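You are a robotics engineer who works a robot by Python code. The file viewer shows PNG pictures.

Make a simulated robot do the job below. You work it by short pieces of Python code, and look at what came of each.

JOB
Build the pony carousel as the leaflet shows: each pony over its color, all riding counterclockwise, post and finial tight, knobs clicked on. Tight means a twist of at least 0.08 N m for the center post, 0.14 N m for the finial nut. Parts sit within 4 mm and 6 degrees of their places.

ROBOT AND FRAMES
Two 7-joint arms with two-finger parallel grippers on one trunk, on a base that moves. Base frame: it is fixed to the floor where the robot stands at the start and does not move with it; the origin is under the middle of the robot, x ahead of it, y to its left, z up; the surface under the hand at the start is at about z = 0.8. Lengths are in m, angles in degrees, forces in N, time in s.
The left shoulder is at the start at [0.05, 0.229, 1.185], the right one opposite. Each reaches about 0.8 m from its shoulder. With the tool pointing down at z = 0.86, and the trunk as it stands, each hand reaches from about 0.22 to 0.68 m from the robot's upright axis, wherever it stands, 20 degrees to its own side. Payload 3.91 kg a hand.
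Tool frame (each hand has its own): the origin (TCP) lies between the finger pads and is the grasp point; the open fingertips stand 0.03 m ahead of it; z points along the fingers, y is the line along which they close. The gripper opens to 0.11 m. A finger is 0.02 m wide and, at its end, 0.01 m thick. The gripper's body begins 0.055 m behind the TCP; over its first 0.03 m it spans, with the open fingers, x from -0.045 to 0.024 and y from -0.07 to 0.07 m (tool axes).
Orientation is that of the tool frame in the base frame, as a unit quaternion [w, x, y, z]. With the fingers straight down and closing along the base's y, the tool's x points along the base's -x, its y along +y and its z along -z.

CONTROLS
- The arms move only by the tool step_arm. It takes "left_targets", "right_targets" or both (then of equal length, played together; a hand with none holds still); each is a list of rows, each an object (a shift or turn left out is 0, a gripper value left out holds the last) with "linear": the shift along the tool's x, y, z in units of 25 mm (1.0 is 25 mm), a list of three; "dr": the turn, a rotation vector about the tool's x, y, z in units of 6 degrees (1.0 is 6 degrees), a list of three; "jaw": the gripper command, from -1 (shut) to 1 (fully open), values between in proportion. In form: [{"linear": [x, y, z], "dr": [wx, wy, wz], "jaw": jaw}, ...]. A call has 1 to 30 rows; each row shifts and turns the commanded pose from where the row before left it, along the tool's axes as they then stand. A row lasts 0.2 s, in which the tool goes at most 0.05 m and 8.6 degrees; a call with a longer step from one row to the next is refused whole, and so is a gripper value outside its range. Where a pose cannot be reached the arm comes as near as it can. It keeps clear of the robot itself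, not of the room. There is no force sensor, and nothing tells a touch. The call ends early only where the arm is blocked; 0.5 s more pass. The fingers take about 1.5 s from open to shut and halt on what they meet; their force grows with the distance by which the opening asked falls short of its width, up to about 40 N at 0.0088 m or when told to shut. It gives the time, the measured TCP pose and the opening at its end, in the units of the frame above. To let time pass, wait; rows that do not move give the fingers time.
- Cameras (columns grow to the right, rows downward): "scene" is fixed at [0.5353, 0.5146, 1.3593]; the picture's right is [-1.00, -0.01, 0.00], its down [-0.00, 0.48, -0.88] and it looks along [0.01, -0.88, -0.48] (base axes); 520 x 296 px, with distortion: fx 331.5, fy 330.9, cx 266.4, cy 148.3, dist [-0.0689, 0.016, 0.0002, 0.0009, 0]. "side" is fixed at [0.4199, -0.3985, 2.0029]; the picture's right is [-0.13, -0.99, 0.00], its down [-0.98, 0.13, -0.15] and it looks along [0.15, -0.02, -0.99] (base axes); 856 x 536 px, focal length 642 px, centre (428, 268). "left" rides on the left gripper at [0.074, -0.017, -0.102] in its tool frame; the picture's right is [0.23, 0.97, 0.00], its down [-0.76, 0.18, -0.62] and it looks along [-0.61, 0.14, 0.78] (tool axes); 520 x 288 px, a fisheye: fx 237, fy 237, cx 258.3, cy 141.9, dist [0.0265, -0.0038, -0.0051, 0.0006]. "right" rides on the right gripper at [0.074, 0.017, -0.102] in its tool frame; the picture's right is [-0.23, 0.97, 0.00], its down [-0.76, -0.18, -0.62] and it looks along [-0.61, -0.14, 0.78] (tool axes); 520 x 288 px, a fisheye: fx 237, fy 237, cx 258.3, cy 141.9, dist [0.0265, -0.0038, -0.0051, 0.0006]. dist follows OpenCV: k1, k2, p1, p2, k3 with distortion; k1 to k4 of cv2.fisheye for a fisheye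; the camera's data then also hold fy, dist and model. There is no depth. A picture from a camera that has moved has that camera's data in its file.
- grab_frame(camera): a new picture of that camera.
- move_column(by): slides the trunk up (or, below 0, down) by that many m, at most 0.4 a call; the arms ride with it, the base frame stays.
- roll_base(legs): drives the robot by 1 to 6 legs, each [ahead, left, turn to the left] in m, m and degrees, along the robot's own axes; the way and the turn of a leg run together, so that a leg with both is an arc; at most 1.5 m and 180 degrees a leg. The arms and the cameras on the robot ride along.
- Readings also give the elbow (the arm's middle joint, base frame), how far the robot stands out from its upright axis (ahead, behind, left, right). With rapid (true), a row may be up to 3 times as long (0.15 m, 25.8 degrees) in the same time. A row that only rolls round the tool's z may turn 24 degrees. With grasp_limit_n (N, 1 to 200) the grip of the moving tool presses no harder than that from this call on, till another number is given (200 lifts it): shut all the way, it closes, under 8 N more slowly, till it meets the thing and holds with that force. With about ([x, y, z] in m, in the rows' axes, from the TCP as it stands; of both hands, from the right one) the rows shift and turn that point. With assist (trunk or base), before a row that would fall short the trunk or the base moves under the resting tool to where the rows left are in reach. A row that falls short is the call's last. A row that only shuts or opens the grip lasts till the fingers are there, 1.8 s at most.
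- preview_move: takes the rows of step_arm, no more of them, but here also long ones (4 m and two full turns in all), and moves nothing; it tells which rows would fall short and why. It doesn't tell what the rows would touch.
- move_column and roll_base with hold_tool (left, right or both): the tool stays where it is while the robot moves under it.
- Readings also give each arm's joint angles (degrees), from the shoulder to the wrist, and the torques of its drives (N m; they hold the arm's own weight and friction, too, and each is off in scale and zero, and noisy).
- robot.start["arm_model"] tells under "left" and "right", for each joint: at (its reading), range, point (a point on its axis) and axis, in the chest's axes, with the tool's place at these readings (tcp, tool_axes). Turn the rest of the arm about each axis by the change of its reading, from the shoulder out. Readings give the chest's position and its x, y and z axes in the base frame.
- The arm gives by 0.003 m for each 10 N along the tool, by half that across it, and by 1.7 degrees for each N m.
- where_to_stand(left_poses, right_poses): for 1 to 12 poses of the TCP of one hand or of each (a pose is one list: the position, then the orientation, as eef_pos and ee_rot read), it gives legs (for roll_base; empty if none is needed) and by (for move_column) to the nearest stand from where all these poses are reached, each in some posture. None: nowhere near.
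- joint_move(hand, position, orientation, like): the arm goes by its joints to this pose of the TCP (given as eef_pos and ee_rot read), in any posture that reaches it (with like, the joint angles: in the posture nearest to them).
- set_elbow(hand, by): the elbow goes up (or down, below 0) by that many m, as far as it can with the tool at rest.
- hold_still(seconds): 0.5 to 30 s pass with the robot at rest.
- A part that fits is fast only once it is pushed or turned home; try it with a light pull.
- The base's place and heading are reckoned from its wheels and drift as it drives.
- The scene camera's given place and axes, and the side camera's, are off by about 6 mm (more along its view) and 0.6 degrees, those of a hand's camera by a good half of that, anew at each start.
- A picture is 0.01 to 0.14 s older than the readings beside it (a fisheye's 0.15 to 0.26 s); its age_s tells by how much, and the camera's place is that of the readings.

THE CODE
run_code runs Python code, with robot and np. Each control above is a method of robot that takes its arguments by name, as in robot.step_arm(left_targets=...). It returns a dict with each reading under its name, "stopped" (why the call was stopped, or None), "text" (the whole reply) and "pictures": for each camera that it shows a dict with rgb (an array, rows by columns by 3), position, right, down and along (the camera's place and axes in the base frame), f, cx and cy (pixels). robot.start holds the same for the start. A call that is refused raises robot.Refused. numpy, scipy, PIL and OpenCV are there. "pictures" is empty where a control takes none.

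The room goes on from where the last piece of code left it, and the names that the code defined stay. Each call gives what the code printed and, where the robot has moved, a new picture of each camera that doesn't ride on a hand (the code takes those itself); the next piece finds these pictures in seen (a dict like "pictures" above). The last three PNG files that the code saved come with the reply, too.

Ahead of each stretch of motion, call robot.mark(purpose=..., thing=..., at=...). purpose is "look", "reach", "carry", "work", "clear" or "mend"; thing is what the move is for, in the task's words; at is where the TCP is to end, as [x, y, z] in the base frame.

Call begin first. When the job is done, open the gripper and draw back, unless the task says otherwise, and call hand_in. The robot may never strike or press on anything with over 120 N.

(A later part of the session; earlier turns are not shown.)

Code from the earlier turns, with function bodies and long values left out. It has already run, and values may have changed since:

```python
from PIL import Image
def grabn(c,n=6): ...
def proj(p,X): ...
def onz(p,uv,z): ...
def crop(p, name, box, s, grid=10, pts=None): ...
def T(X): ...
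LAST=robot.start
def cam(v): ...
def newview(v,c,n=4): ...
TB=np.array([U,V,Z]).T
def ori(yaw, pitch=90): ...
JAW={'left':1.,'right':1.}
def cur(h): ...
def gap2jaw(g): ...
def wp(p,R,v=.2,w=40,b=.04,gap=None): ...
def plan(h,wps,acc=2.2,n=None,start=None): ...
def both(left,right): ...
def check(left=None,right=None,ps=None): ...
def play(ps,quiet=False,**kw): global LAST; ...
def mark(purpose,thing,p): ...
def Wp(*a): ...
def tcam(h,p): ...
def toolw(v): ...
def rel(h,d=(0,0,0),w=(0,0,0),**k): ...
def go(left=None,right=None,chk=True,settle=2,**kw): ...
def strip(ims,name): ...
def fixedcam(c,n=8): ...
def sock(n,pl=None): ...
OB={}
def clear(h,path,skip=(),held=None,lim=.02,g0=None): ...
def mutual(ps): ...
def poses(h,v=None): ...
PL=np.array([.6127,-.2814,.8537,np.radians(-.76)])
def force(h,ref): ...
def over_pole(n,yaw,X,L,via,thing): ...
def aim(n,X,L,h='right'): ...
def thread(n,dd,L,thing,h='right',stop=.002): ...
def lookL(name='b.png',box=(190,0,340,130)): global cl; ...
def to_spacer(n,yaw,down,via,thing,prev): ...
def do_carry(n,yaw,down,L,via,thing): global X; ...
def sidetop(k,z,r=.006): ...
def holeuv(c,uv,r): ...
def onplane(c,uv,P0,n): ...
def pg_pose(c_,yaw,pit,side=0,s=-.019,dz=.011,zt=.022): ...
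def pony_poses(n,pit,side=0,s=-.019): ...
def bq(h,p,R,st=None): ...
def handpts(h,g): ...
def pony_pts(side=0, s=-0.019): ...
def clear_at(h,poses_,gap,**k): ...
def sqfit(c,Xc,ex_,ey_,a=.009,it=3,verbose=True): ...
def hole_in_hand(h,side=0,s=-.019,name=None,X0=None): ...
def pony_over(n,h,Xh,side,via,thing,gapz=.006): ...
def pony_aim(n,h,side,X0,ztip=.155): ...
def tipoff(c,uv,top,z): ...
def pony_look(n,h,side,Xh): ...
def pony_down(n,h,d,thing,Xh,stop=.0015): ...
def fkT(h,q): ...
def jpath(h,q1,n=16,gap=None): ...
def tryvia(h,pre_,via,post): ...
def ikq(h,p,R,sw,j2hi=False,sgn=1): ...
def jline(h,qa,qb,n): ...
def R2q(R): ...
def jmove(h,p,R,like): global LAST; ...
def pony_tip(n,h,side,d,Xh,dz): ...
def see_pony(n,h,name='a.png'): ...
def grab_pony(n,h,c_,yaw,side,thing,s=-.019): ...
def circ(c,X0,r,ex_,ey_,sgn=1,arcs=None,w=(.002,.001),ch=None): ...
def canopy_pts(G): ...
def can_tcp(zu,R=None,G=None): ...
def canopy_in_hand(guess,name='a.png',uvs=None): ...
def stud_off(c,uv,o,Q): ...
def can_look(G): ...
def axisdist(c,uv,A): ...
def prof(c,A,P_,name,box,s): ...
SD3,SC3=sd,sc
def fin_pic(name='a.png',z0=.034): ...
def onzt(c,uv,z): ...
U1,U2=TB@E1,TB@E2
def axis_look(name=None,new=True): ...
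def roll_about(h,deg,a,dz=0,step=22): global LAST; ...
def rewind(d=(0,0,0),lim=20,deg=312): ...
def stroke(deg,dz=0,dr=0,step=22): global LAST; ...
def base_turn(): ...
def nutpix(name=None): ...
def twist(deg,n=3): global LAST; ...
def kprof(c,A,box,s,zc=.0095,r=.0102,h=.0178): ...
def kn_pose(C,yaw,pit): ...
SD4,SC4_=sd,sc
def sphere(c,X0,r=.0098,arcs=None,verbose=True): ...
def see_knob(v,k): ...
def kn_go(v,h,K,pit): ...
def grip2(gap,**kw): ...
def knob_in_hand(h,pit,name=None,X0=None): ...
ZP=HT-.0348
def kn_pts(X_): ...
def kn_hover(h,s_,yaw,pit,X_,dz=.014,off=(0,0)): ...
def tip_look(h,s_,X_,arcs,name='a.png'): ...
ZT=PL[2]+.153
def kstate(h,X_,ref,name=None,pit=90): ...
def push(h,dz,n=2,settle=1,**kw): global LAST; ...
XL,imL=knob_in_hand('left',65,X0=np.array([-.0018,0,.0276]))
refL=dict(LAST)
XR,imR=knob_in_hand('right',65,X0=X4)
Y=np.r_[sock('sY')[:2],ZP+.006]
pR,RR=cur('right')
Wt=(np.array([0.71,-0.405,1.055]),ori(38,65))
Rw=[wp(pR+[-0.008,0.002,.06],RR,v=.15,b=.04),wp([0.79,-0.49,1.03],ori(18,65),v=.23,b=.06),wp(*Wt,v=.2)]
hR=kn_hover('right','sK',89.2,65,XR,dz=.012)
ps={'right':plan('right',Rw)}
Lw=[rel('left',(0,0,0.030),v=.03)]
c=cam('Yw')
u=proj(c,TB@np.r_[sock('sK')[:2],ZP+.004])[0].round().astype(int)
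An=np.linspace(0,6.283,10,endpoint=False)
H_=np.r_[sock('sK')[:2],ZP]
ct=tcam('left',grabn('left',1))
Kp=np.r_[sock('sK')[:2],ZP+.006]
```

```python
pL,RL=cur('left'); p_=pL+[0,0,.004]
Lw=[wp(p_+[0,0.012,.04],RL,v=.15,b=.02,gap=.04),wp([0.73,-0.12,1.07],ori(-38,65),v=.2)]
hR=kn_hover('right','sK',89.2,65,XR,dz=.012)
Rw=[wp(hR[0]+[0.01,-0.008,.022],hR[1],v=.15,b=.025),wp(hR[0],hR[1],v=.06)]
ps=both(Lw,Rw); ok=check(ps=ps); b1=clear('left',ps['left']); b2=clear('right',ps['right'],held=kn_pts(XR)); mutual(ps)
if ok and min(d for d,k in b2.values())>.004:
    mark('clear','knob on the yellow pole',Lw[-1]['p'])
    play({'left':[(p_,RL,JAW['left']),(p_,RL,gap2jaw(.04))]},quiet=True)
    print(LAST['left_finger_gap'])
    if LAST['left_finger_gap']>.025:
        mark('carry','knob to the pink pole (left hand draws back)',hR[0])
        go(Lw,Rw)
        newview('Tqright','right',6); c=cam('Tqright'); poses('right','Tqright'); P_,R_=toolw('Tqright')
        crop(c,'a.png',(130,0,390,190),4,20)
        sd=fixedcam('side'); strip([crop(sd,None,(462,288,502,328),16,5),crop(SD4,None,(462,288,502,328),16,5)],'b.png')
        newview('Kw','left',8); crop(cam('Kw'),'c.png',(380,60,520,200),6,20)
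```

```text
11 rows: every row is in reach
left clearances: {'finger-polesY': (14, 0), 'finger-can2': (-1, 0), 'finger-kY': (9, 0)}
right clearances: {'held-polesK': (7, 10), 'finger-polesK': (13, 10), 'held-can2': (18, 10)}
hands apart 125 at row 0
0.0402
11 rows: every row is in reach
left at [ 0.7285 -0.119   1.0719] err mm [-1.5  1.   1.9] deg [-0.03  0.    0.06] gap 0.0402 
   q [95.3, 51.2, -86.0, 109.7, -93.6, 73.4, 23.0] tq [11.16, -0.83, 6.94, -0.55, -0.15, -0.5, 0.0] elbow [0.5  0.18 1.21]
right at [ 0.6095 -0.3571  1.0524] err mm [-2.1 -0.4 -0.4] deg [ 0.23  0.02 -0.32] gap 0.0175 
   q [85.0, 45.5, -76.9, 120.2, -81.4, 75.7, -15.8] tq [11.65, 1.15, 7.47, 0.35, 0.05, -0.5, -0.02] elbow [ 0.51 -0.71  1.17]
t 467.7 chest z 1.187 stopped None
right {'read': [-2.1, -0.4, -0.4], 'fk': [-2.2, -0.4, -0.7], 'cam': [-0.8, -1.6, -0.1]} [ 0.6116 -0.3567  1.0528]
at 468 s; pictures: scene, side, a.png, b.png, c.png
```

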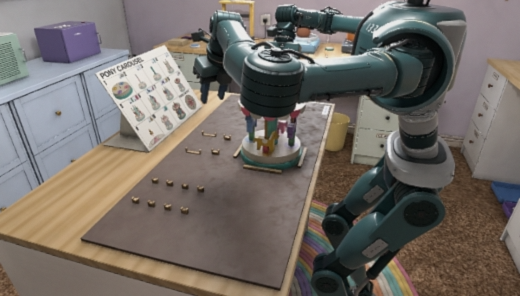

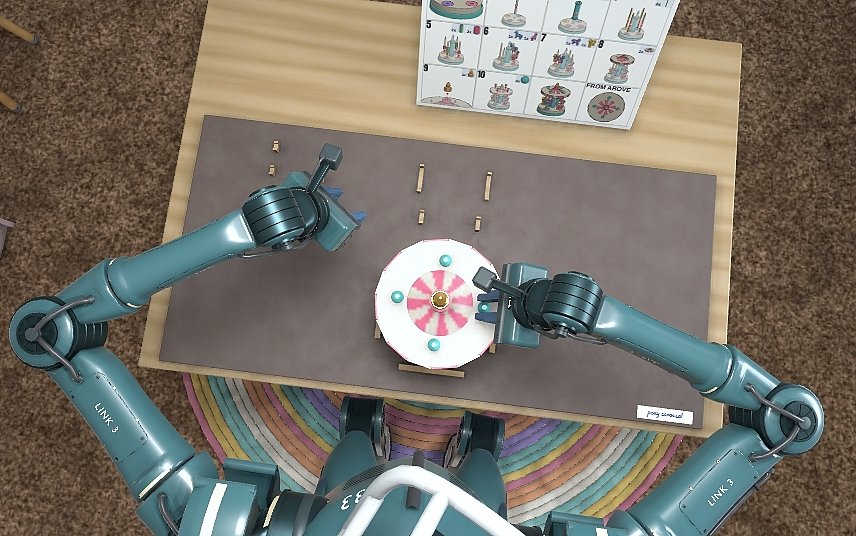

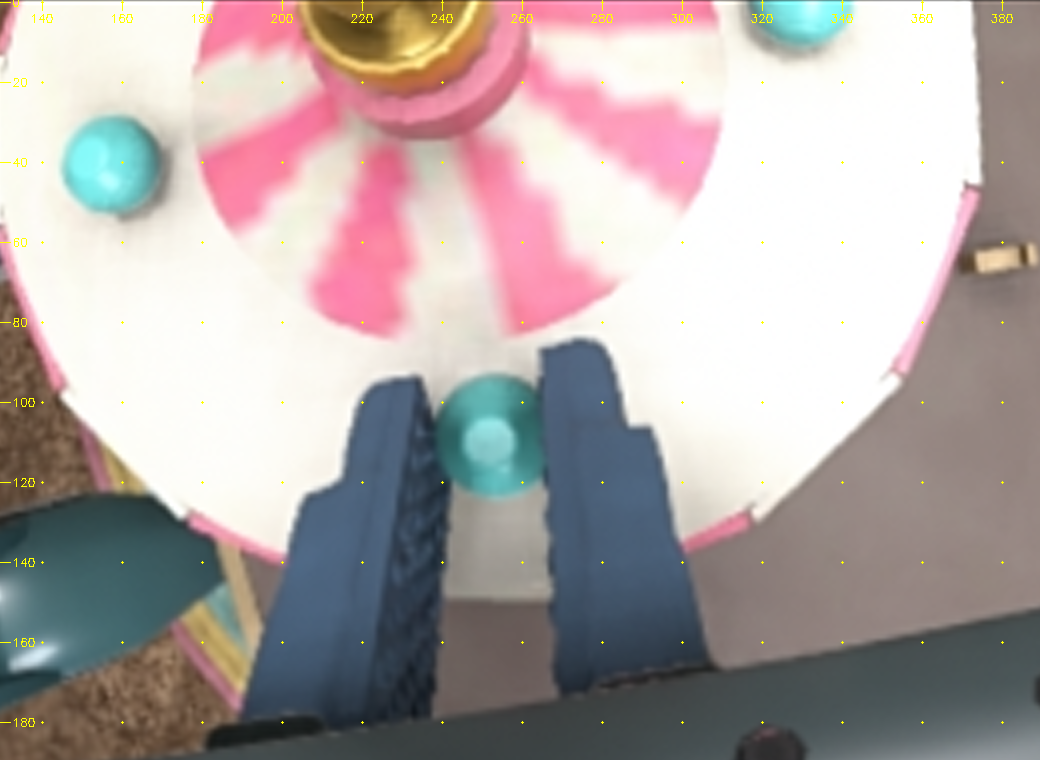

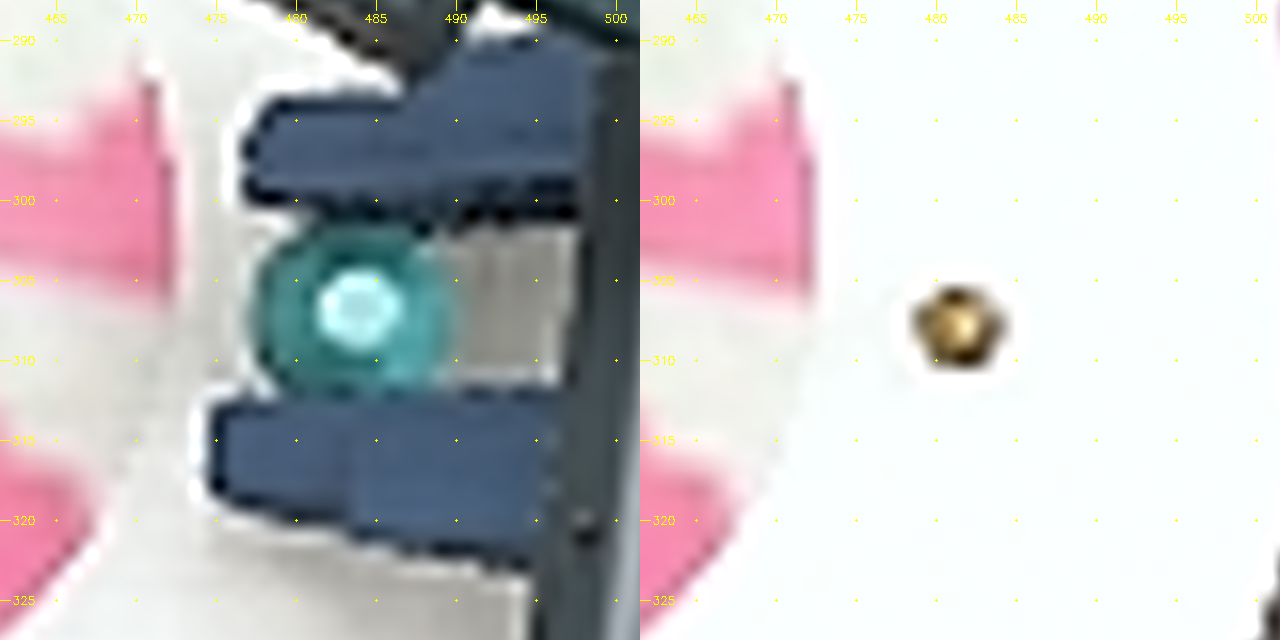

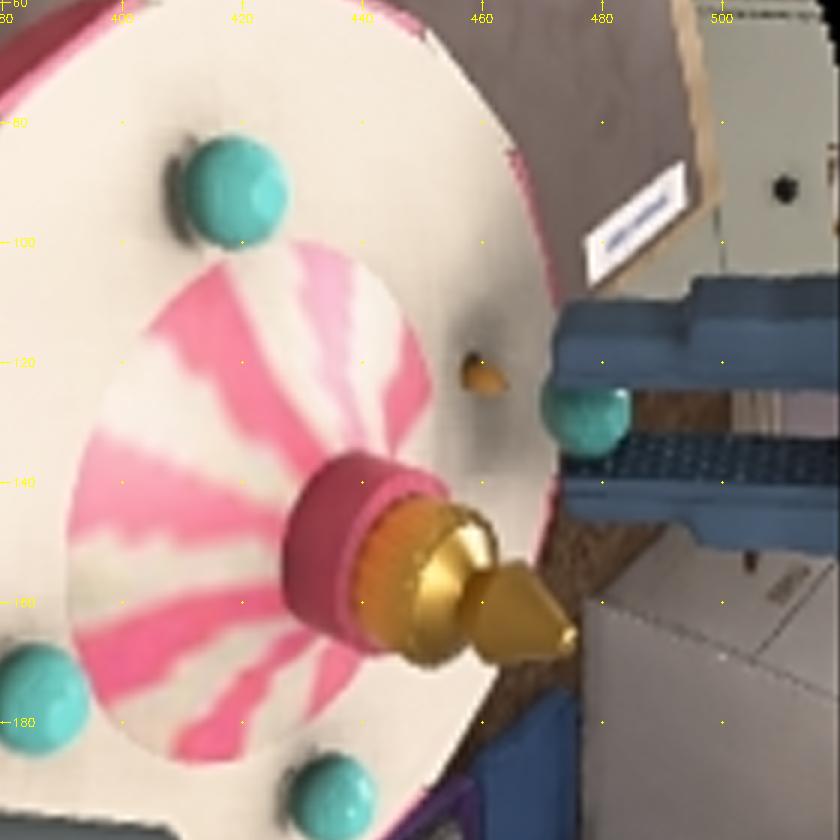

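```python
c=cam('Tqright'); P_,R_=toolw('Tqright')
for s_,uv,ar in (('sP',(157.5,40.5),None),('sB',(329.5,0),np.radians(np.linspace(105,255,24)))):
    try:
        n,d=sphere(c,onz(c,uv,ZP+.0088)[0],arcs=ar); X_=T(c['position']+n*(ZP+.0088-c['position'][2])/n[2]); print(s_,((X_-sock(s_))[:2]*1e3).round(1))
    except Exception as e: print(e)
n,d=sphere(c,P_+R_@XR,arcs=np.radians(np.r_[np.linspace(-55,55,23),180+np.linspace(-55,55,23)])); zk=T(P_+R_@XR)[2]
Kh=T(c['position']+n*(zk-c['position'][2])/n[2]); print('held',((Kh-sock('sK'))[:2]*1e3).round(2),((T(P_+R_@XR)-sock('sK'))[:2]*1e3).round(2),'bottom',(zk-.0088-ZP)*1e3)
for arcs in (np.linspace(170,370,41),np.linspace(180,360,37)):
    C_,r,k=circ(c,TB@np.r_[PL[:2],ZP],.0517,U1,U2,sgn=0,arcs=np.radians(arcs),w=(.005,.002,.001)); print(((T(C_)-PL[:3])[:2]*1e3).round(2),round(r*1e3,2),round(k,1))
a=T(onz(sd,(483.9,306.7),zk+.0088)[0]); b=T(onz(SD4,(481.5,307.9),ZT-.003)[0]); b2=T(onz(SD4,(481.3,308.0),ZP)[0]); print(((b-a)*1e3).round(1),((b2-a)*1e3).round(1))
```

```text
uv [157.61  40.7 ] r at that distance 9.86 cost 25.3
sP [-0.5  1.1]
uv [327.59   1.21] r at that distance 9.92 cost 12.4
sB [-1.8 -1.7]
uv [253.43 108.26] r at that distance 9.67 cost 14.8
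held [-1.66 -0.49] [-1.7  -0.67] bottom 21.493913142293096
[0.12 0.6 ] 51.89 22.6
[0.14 0.56] 51.85 21.4
[  1.1   1.1 -32.3] [  1.6   0.9 -39.1]
at 468 s; pictures: none, as the robot has not moved
```

```python
refR=dict(LAST)
Rw=[rel('right',(0.0012,0.0008,-0.008),v=.04,b=.004),rel('right',(0.0012,0.0008,-0.019),v=.025)]
mark('carry','knob onto the pink pole',Rw[-1]['p'])
go(None,Rw)
F_,zb_,im=kstate('right',XR,refR,'a.png',pit=65)
newview('Kw','left',6); crop(cam('Kw'),'c.png',(435,100,495,150),14,10)
```

```text
4 rows: every row is in reach
right at [ 0.6121 -0.355   1.0329] err mm [-0.7  0.9 -0.9] deg [ 0.23  0.02 -0.32] gap 0.0175 
   q [82.8, 45.3, -78.3, 120.0, -84.2, 74.0, -16.4] tq [11.83, 1.13, 7.6, 0.49, 0.1, -0.54, -0.01] elbow [ 0.51 -0.71  1.16]
t 469.0 chest z 1.187 stopped None
right {'read': [-0.7, 0.9, -0.9], 'fk': [-1.0, 0.4, -1.4]} [ 0.6128 -0.3559  1.0338]
right F [ 0.2 -0.  -0.5] knob bottom above plate 1.6 asked 2.8 gap 0.0175
at 469 s; pictures: scene, side, a.png, c.png
```

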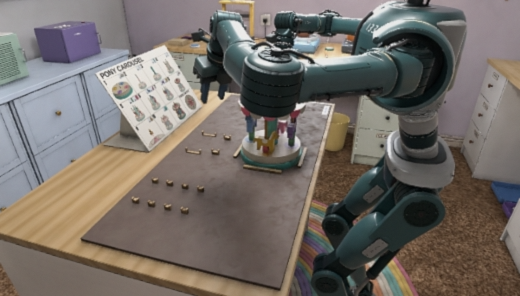

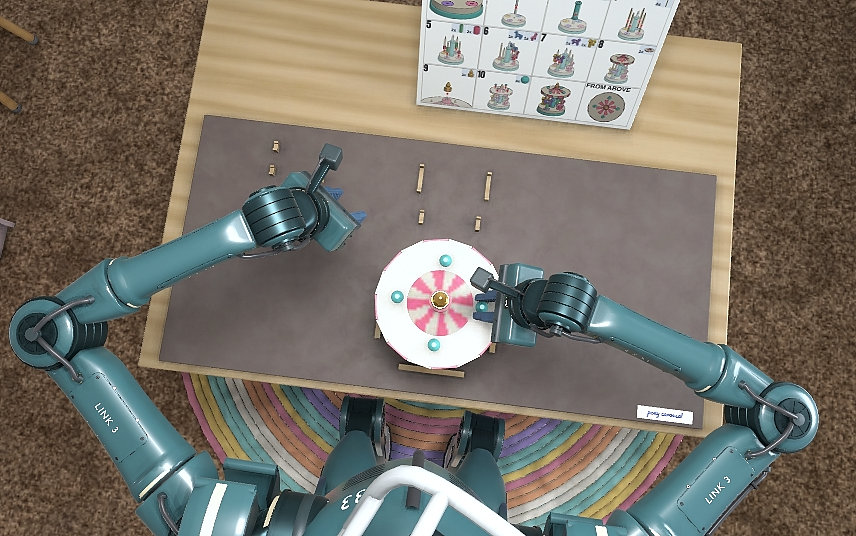

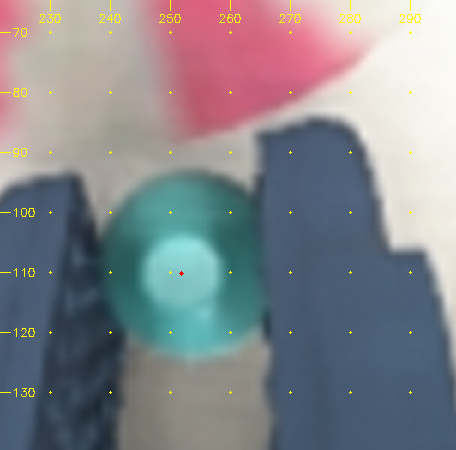

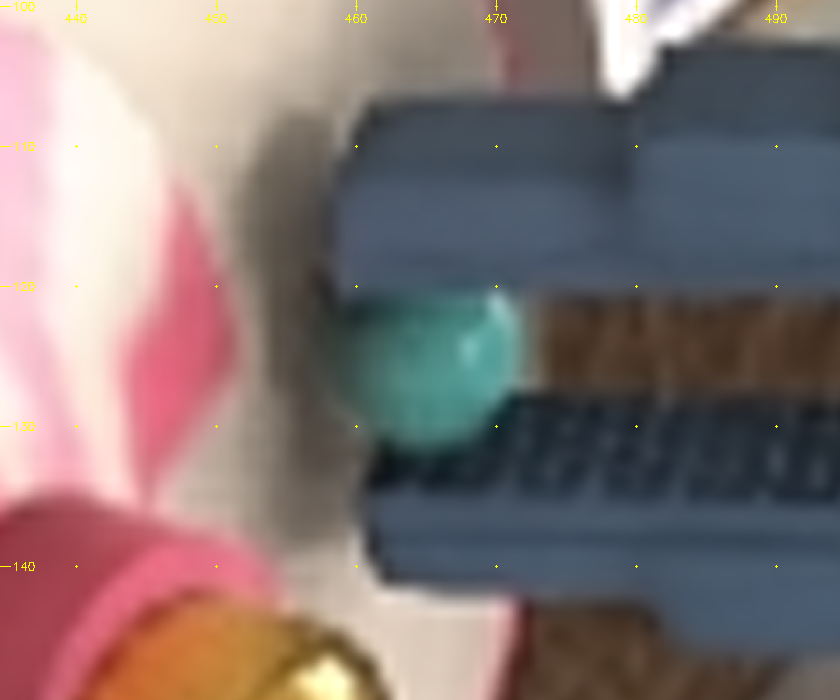

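```python
mark('work','press knob onto the pink pole',cur('right')[0]-[0,0,.012])
push('right',0.012,n=5,settle=2,grasp_limit_n=40)
F_,zb_,im=kstate('right',XR,refR,'a.png',pit=65)
if F_>18:
    mark('work','check the knob on the pink pole with a light pull',cur('right')[0]+[0,0,.0265])
    push('right',-0.0265,n=6,settle=2)
    kstate('right',XR,refR,pit=65)
    newview('Kw','left',8); crop(cam('Kw'),'c.png',(435,100,495,150),14,10)
```

```text
right {'read': [-0.3, 1.9, 8.7], 'fk': [-0.4, 0.6, 7.6]} [ 0.6128 -0.3559  1.0218]
right F [ 0.  -3.5 18. ] knob bottom above plate -1.1 asked -9.2 gap 0.0174
at 471 s; pictures: scene, side, a.png
```

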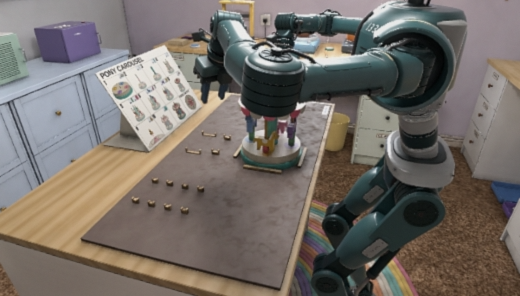

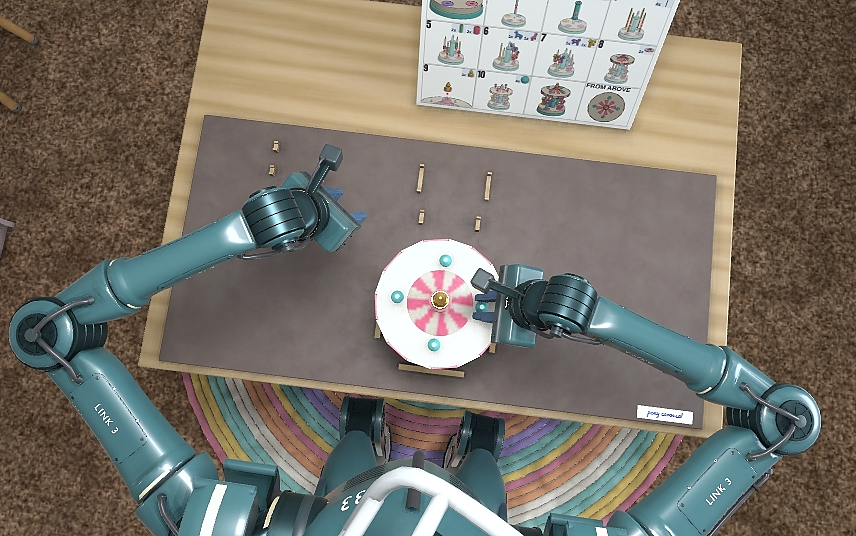

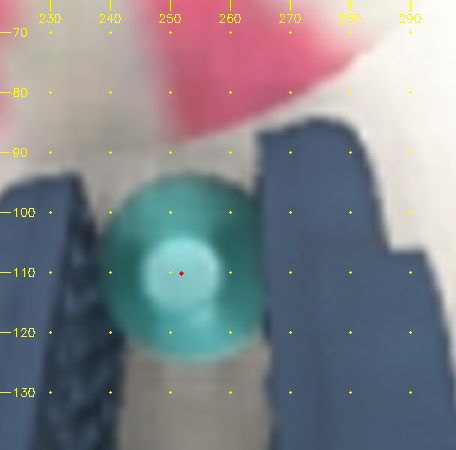

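```python
mark('work','press knob onto the pink pole',cur('right')[0]-[0,0,.002])
push('right',0.002,n=1,settle=1)
print(force('right',refR))
mark('work','check the knob on the pink pole with a light pull',cur('right')[0]+[0,0,.028])
push('right',-0.028,n=6,settle=2)
kstate('right',XR,refR,pit=65)
newview('Kw','left',8); crop(cam('Kw'),'c.png',(435,100,495,150),14,10)
```

```text
[-0.2 -4.8 22.6]
right {'read': [-0.4, 0.7, -0.6], 'fk': [-0.8, 0.1, -1.5]} [ 0.6128 -0.3559  1.0478]
right F [ 0.2 -3.3 -4.5] knob bottom above plate 15.7 asked 16.8 gap 0.0174
at 473 s; pictures: scene, side, c.png
```

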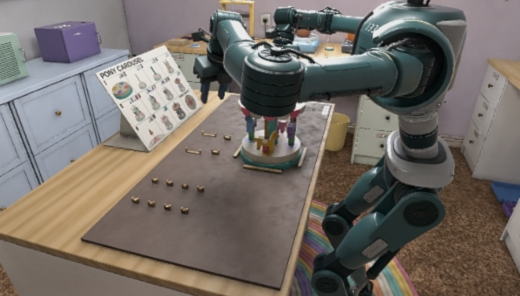

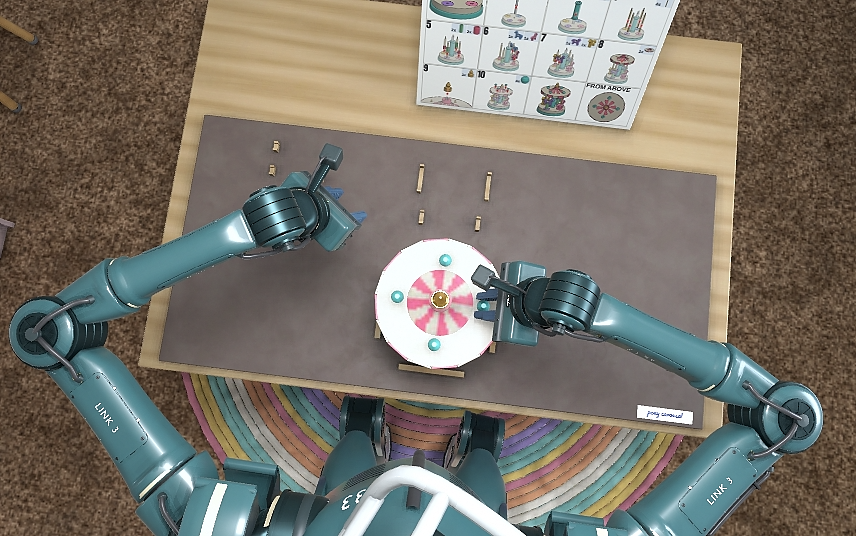

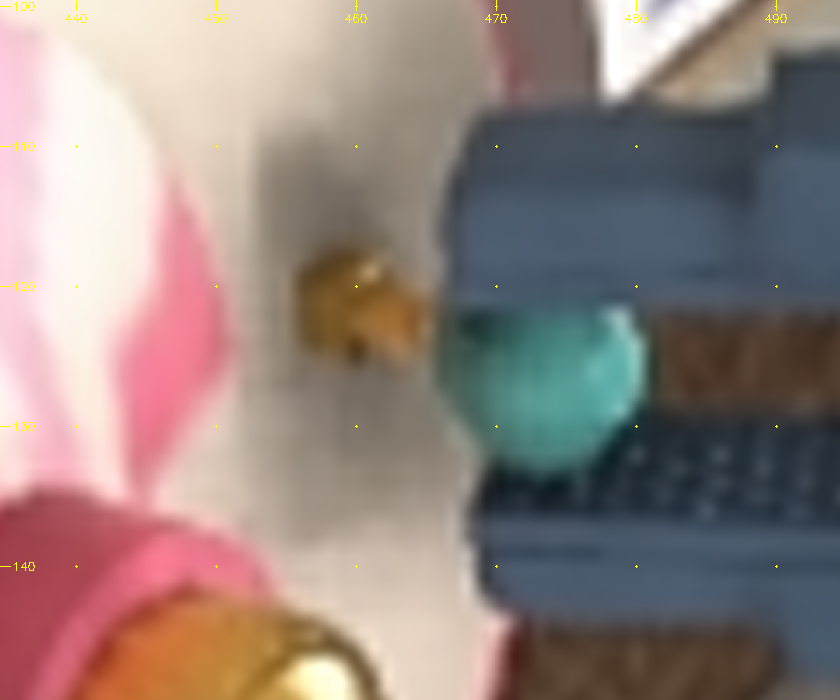

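```python
mark('work','press knob and pink pole back home',cur('right')[0]-[0,0,.021])
push('right',0.021,n=6,settle=2)
F_,zb_,im=kstate('right',XR,refR,pit=65)
newview('Kw','left',8); crop(cam('Kw'),'c.png',(380,60,520,200),6,20)
OB['kK']=(*sock('sK')[:2],0.0098,ZP,ZP+.019)
pR,RR=cur('right'); p_=pR+[0,0,.003]
Rw=[wp(p_+[0,-0.012,.04],RR,v=.15,b=.02,gap=.04),wp([0.62,-0.53,1.10],ori(55,65),v=.2,gap=.08)]
Lw=[wp([0.66,0.02,1.16],ori(-25,65),v=.15,gap=.08)]
ps=both(Lw,Rw); ok=check(ps=ps); b1=clear('left',ps['left']); b2=clear('right',ps['right']); mutual(ps)
```

```text
right {'read': [1.5, 0.4, 3.7], 'fk': [-0.0, 0.9, 2.6]} [ 0.6128 -0.3559  1.0268]
right F [-0.2 -3.6  8.5] knob bottom above plate -1.0 asked -4.2 gap 0.0174
9 rows: every row is in reach
left clearances: {}
right clearances: {'finger-polesK': (14, 0), 'finger-can2': (0, 0), 'finger-kK': (9, 1)}
hands apart 166 at row 0
at 475 s; pictures: scene, side, c.png
```

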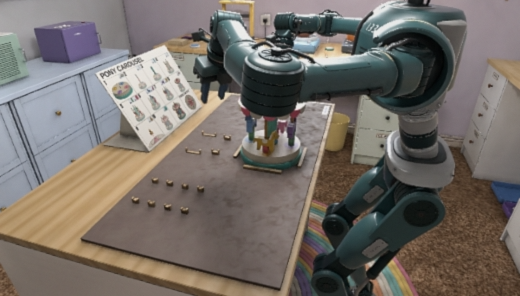

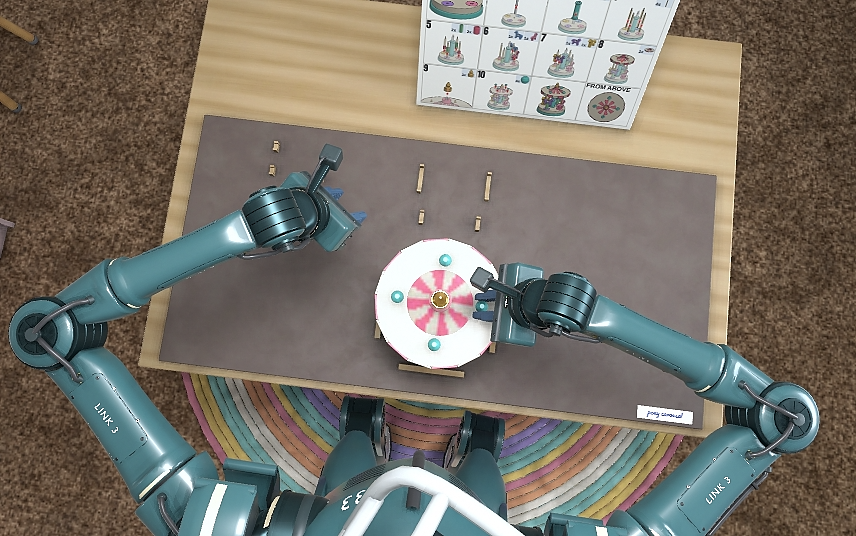

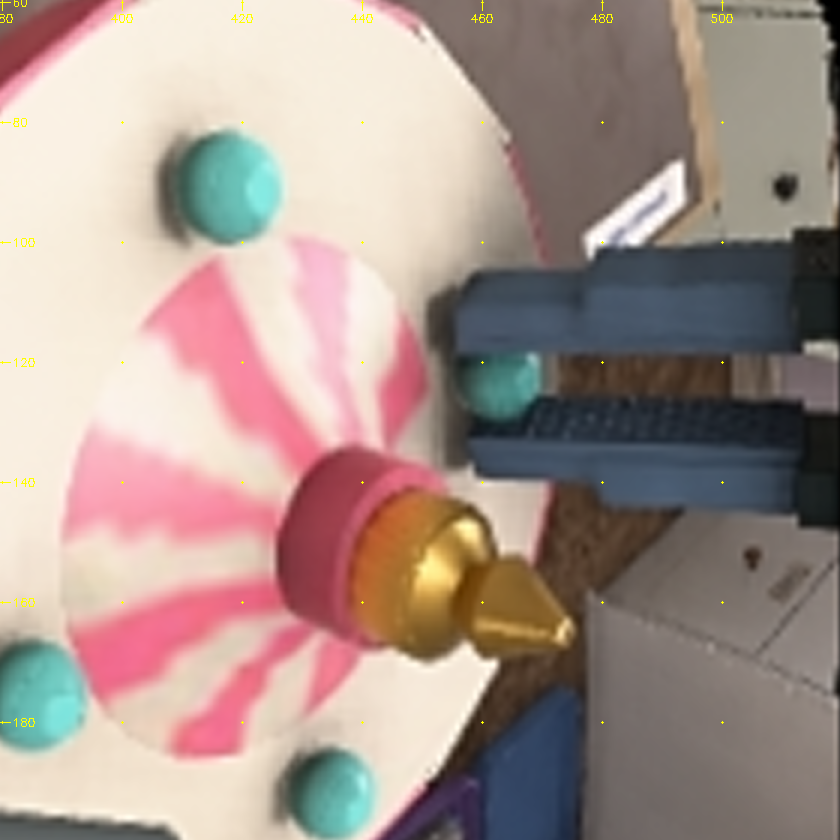

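```python
mark('clear','finished carousel',Rw[-1]['p'])
play({'right':[(p_,RR,JAW['right']),(p_,RR,gap2jaw(.04))]},quiet=True)
print(LAST['right_finger_gap'])
if LAST['right_finger_gap']>.025:
    go(Lw,Rw)
    sc=fixedcam('scene'); sd=fixedcam('side')
    strip([crop(sc,None,(225,65,320,180),8,10),crop(SC3,None,(225,65,320,180),8,10)],'a.png')
    strip([crop(sd,None,(360,225,520,385),5,20),crop(SD4,None,(360,225,520,385),5,20)],'b.png')
    newview('Fl','left',6); newview('Fr','right',6)
    Image.fromarray(np.concatenate([crop(cam('Fl'),None,(0,0,520,288),2.5,0),crop(cam('Fr'),None,(0,0,520,288),2.5,0)],0)).save('c.png')
```

```text
0.04
9 rows: every row is in reach
left at [0.6581 0.0207 1.162 ] err mm [-1.9  0.7  2. ] deg [-0.42  0.12  0.02] gap 0.0804 
   q [104.3, 75.6, -77.4, 118.5, -82.4, 87.8, 21.0] tq [7.03, -2.24, 6.02, -1.86, -0.15, -0.44, -0.02] elbow [0.38 0.25 1.22]
right at [ 0.6163 -0.5279  1.1003] err mm [-3.7  2.1  0.3] deg [ 0.09 -0.03 -0.13] gap 0.0804 
   q [87.8, 75.8, -70.5, 125.0, -77.9, 79.5, -5.5] tq [8.1, 0.7, 7.24, -0.33, 0.08, -0.49, -0.01] elbow [ 0.37 -0.8   1.2 ]
t 478.0 chest z 1.1915 stopped None
at 478 s; pictures: scene, side, a.png, b.png, c.png
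```

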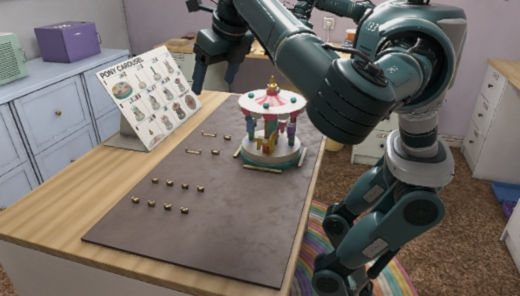

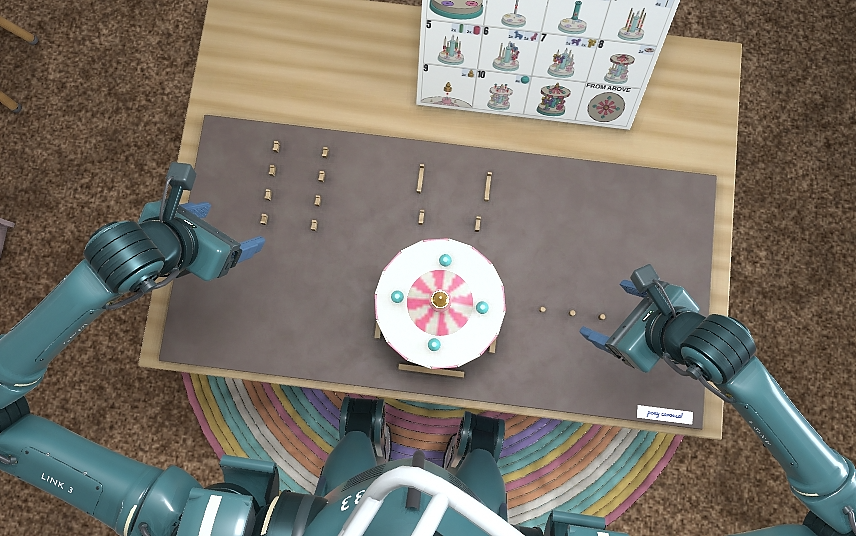

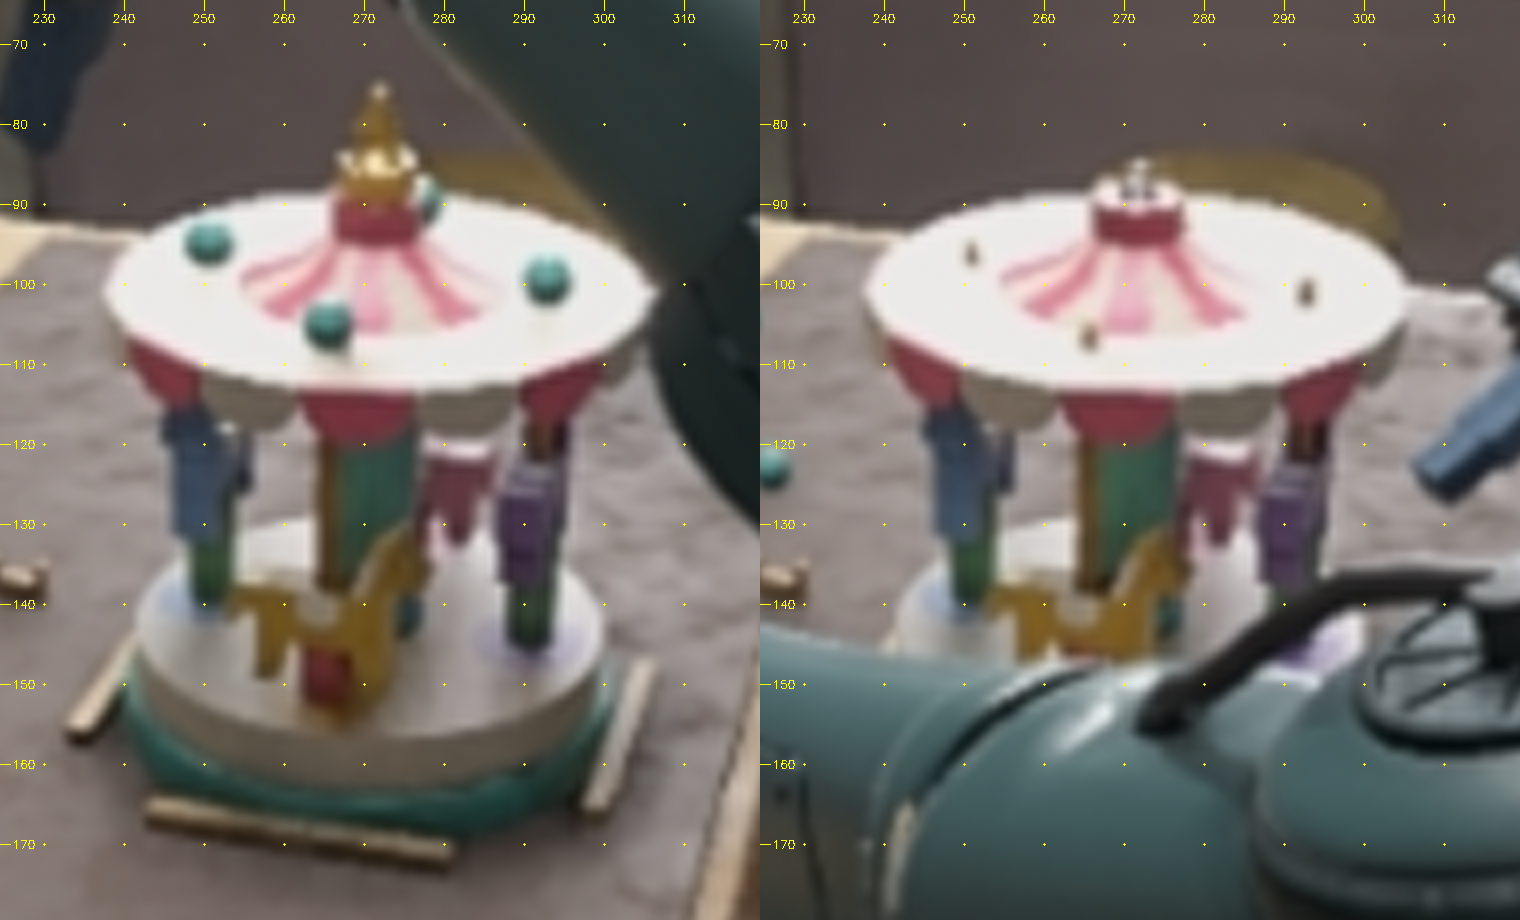

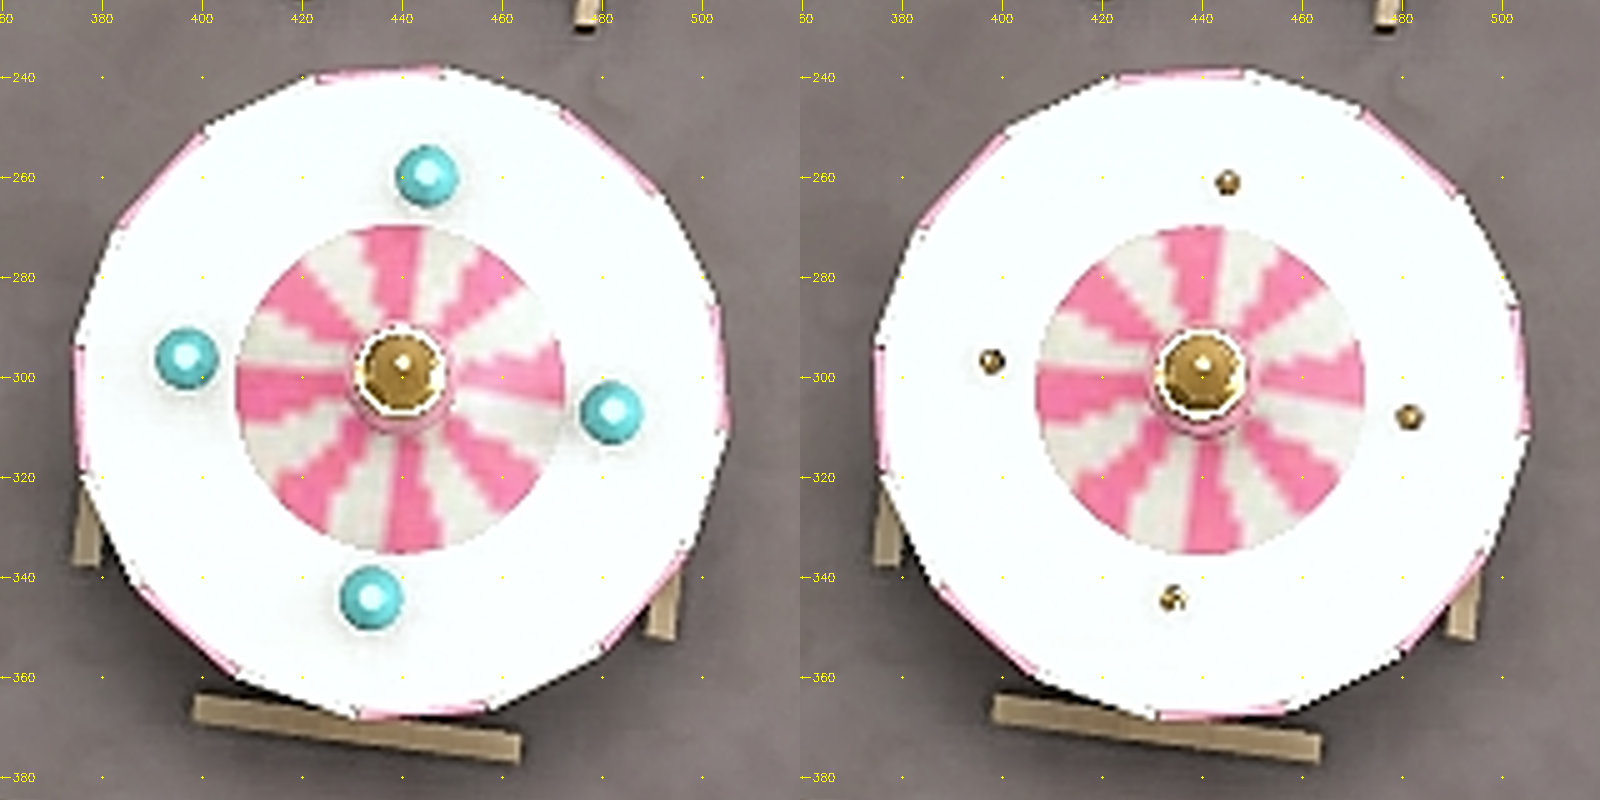

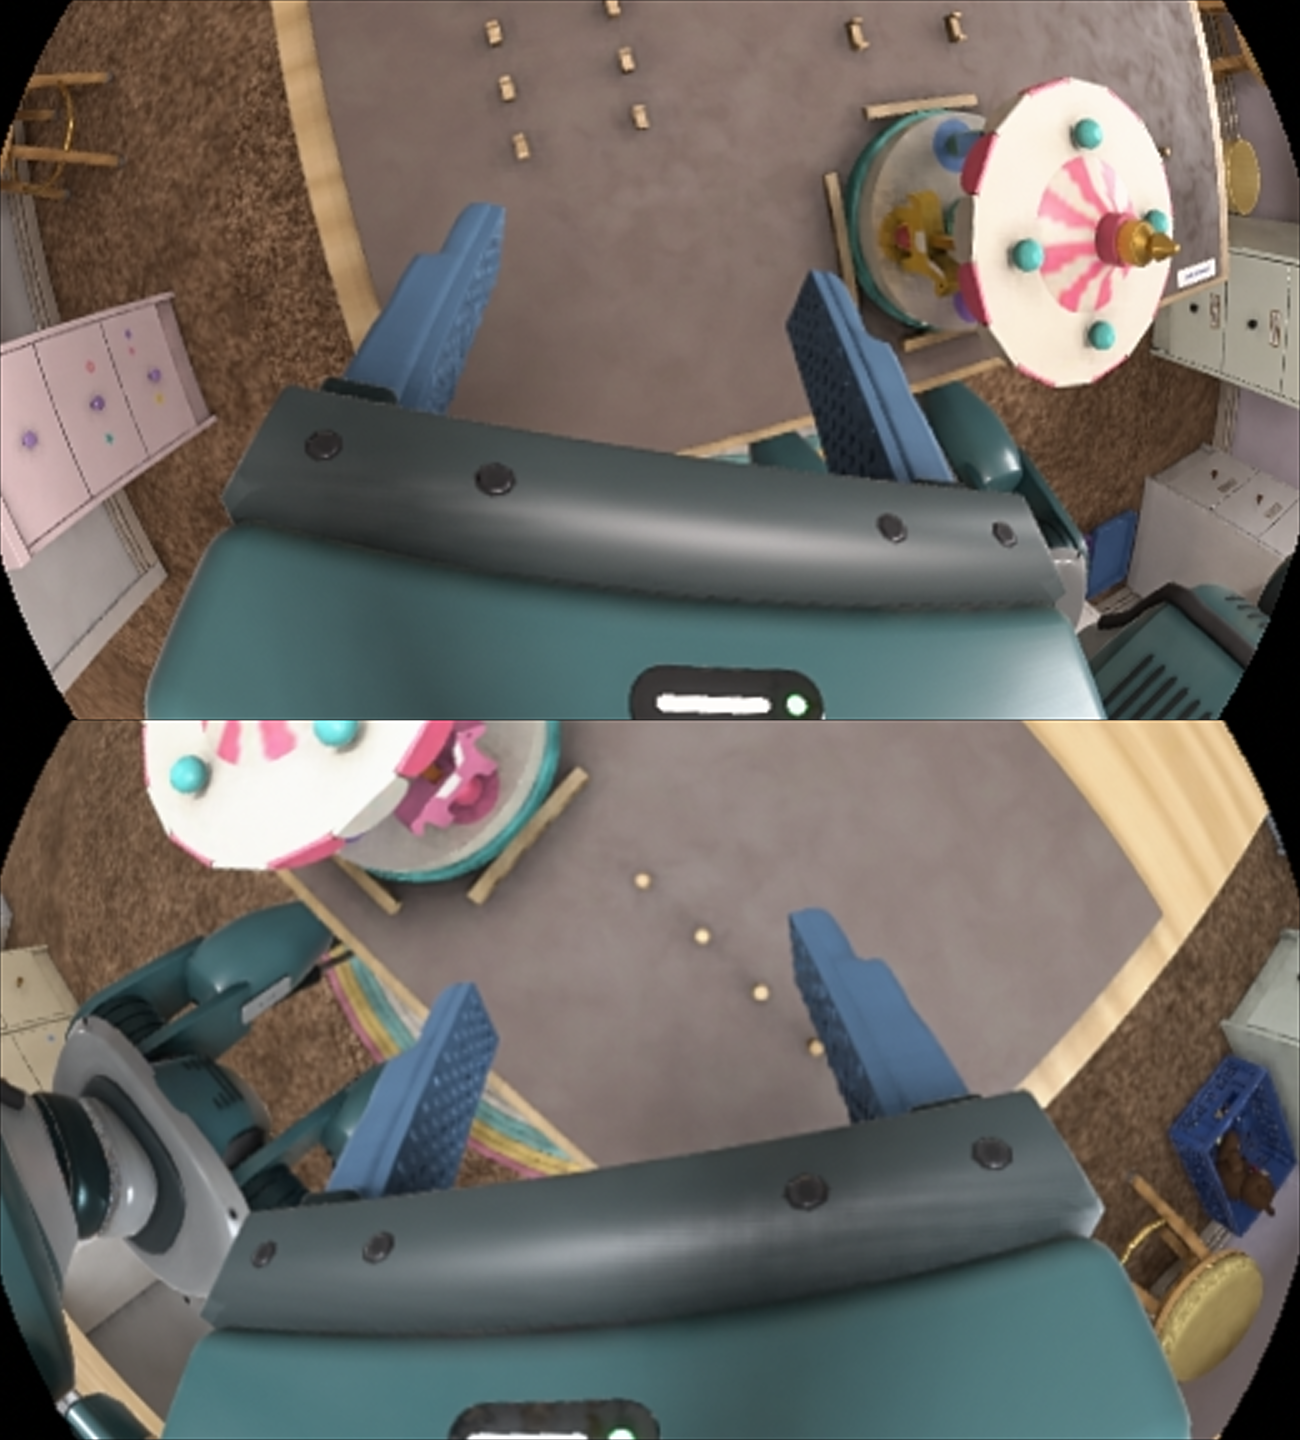

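```python
def rays_hit(cs,uvs):
    A=np.zeros((3,3)); b=np.zeros(3)
    for c,uv in zip(cs,uvs):
        o=np.array(c['position']); d=onz(c,uv,0.9)[0]-o; d/=np.linalg.norm(d); M=np.eye(3)-np.outer(d,d); A+=M; b+=M@o
    return T(np.linalg.solve(A,b))
for s_ in ('sB','sY','sP','sK'):
    X0=TB@np.r_[sock(s_)[:2],ZP+.0088]; cs=[];uvs=[]
    for nm,c in (('side',sd),('scene',sc),('Fl',cam('Fl')),('Fr',cam('Fr'))):
        if (s_=='sK' and nm in('scene','Fl')) or (nm=='Fr' and s_ in('sB','sY')): continue
        try:
            n,d=sphere(c,X0,verbose=False,arcs=np.radians(np.linspace(70,290,30)) if (s_,nm)==('sK','Fr') else None); uvs.append(proj(c,c['position']+n*d)[0]); cs.append(c)
        except Exception as e: print(s_,nm,e)
    print(s_,len(cs),((rays_hit(cs,uvs)-T(X0))*1e3).round(1))
crop(sd,'a.png',(410,0,690,135),5,0)
st=robot.start['pictures']
Image.fromarray(np.concatenate([st['side']['rgb'],sd['rgb']],1)).save('b.png')
Image.fromarray(np.concatenate([crop(st['scene'],None,(0,0,520,296),1.6,0),crop(sc,None,(0,0,520,296),1.6,0)],1)).save('c.png')
```

```text
sB 3 [ 1.  -0.2  0.6]
sY 3 [-0.3  0.1  0. ]
sP 4 [-0.   0.1  1. ]
sK Fr Residuals are not finite in the initial point.
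sK 1 [-111.2   77.4 1084.3]
at 478 s; pictures: a.png, b.png, c.png
```

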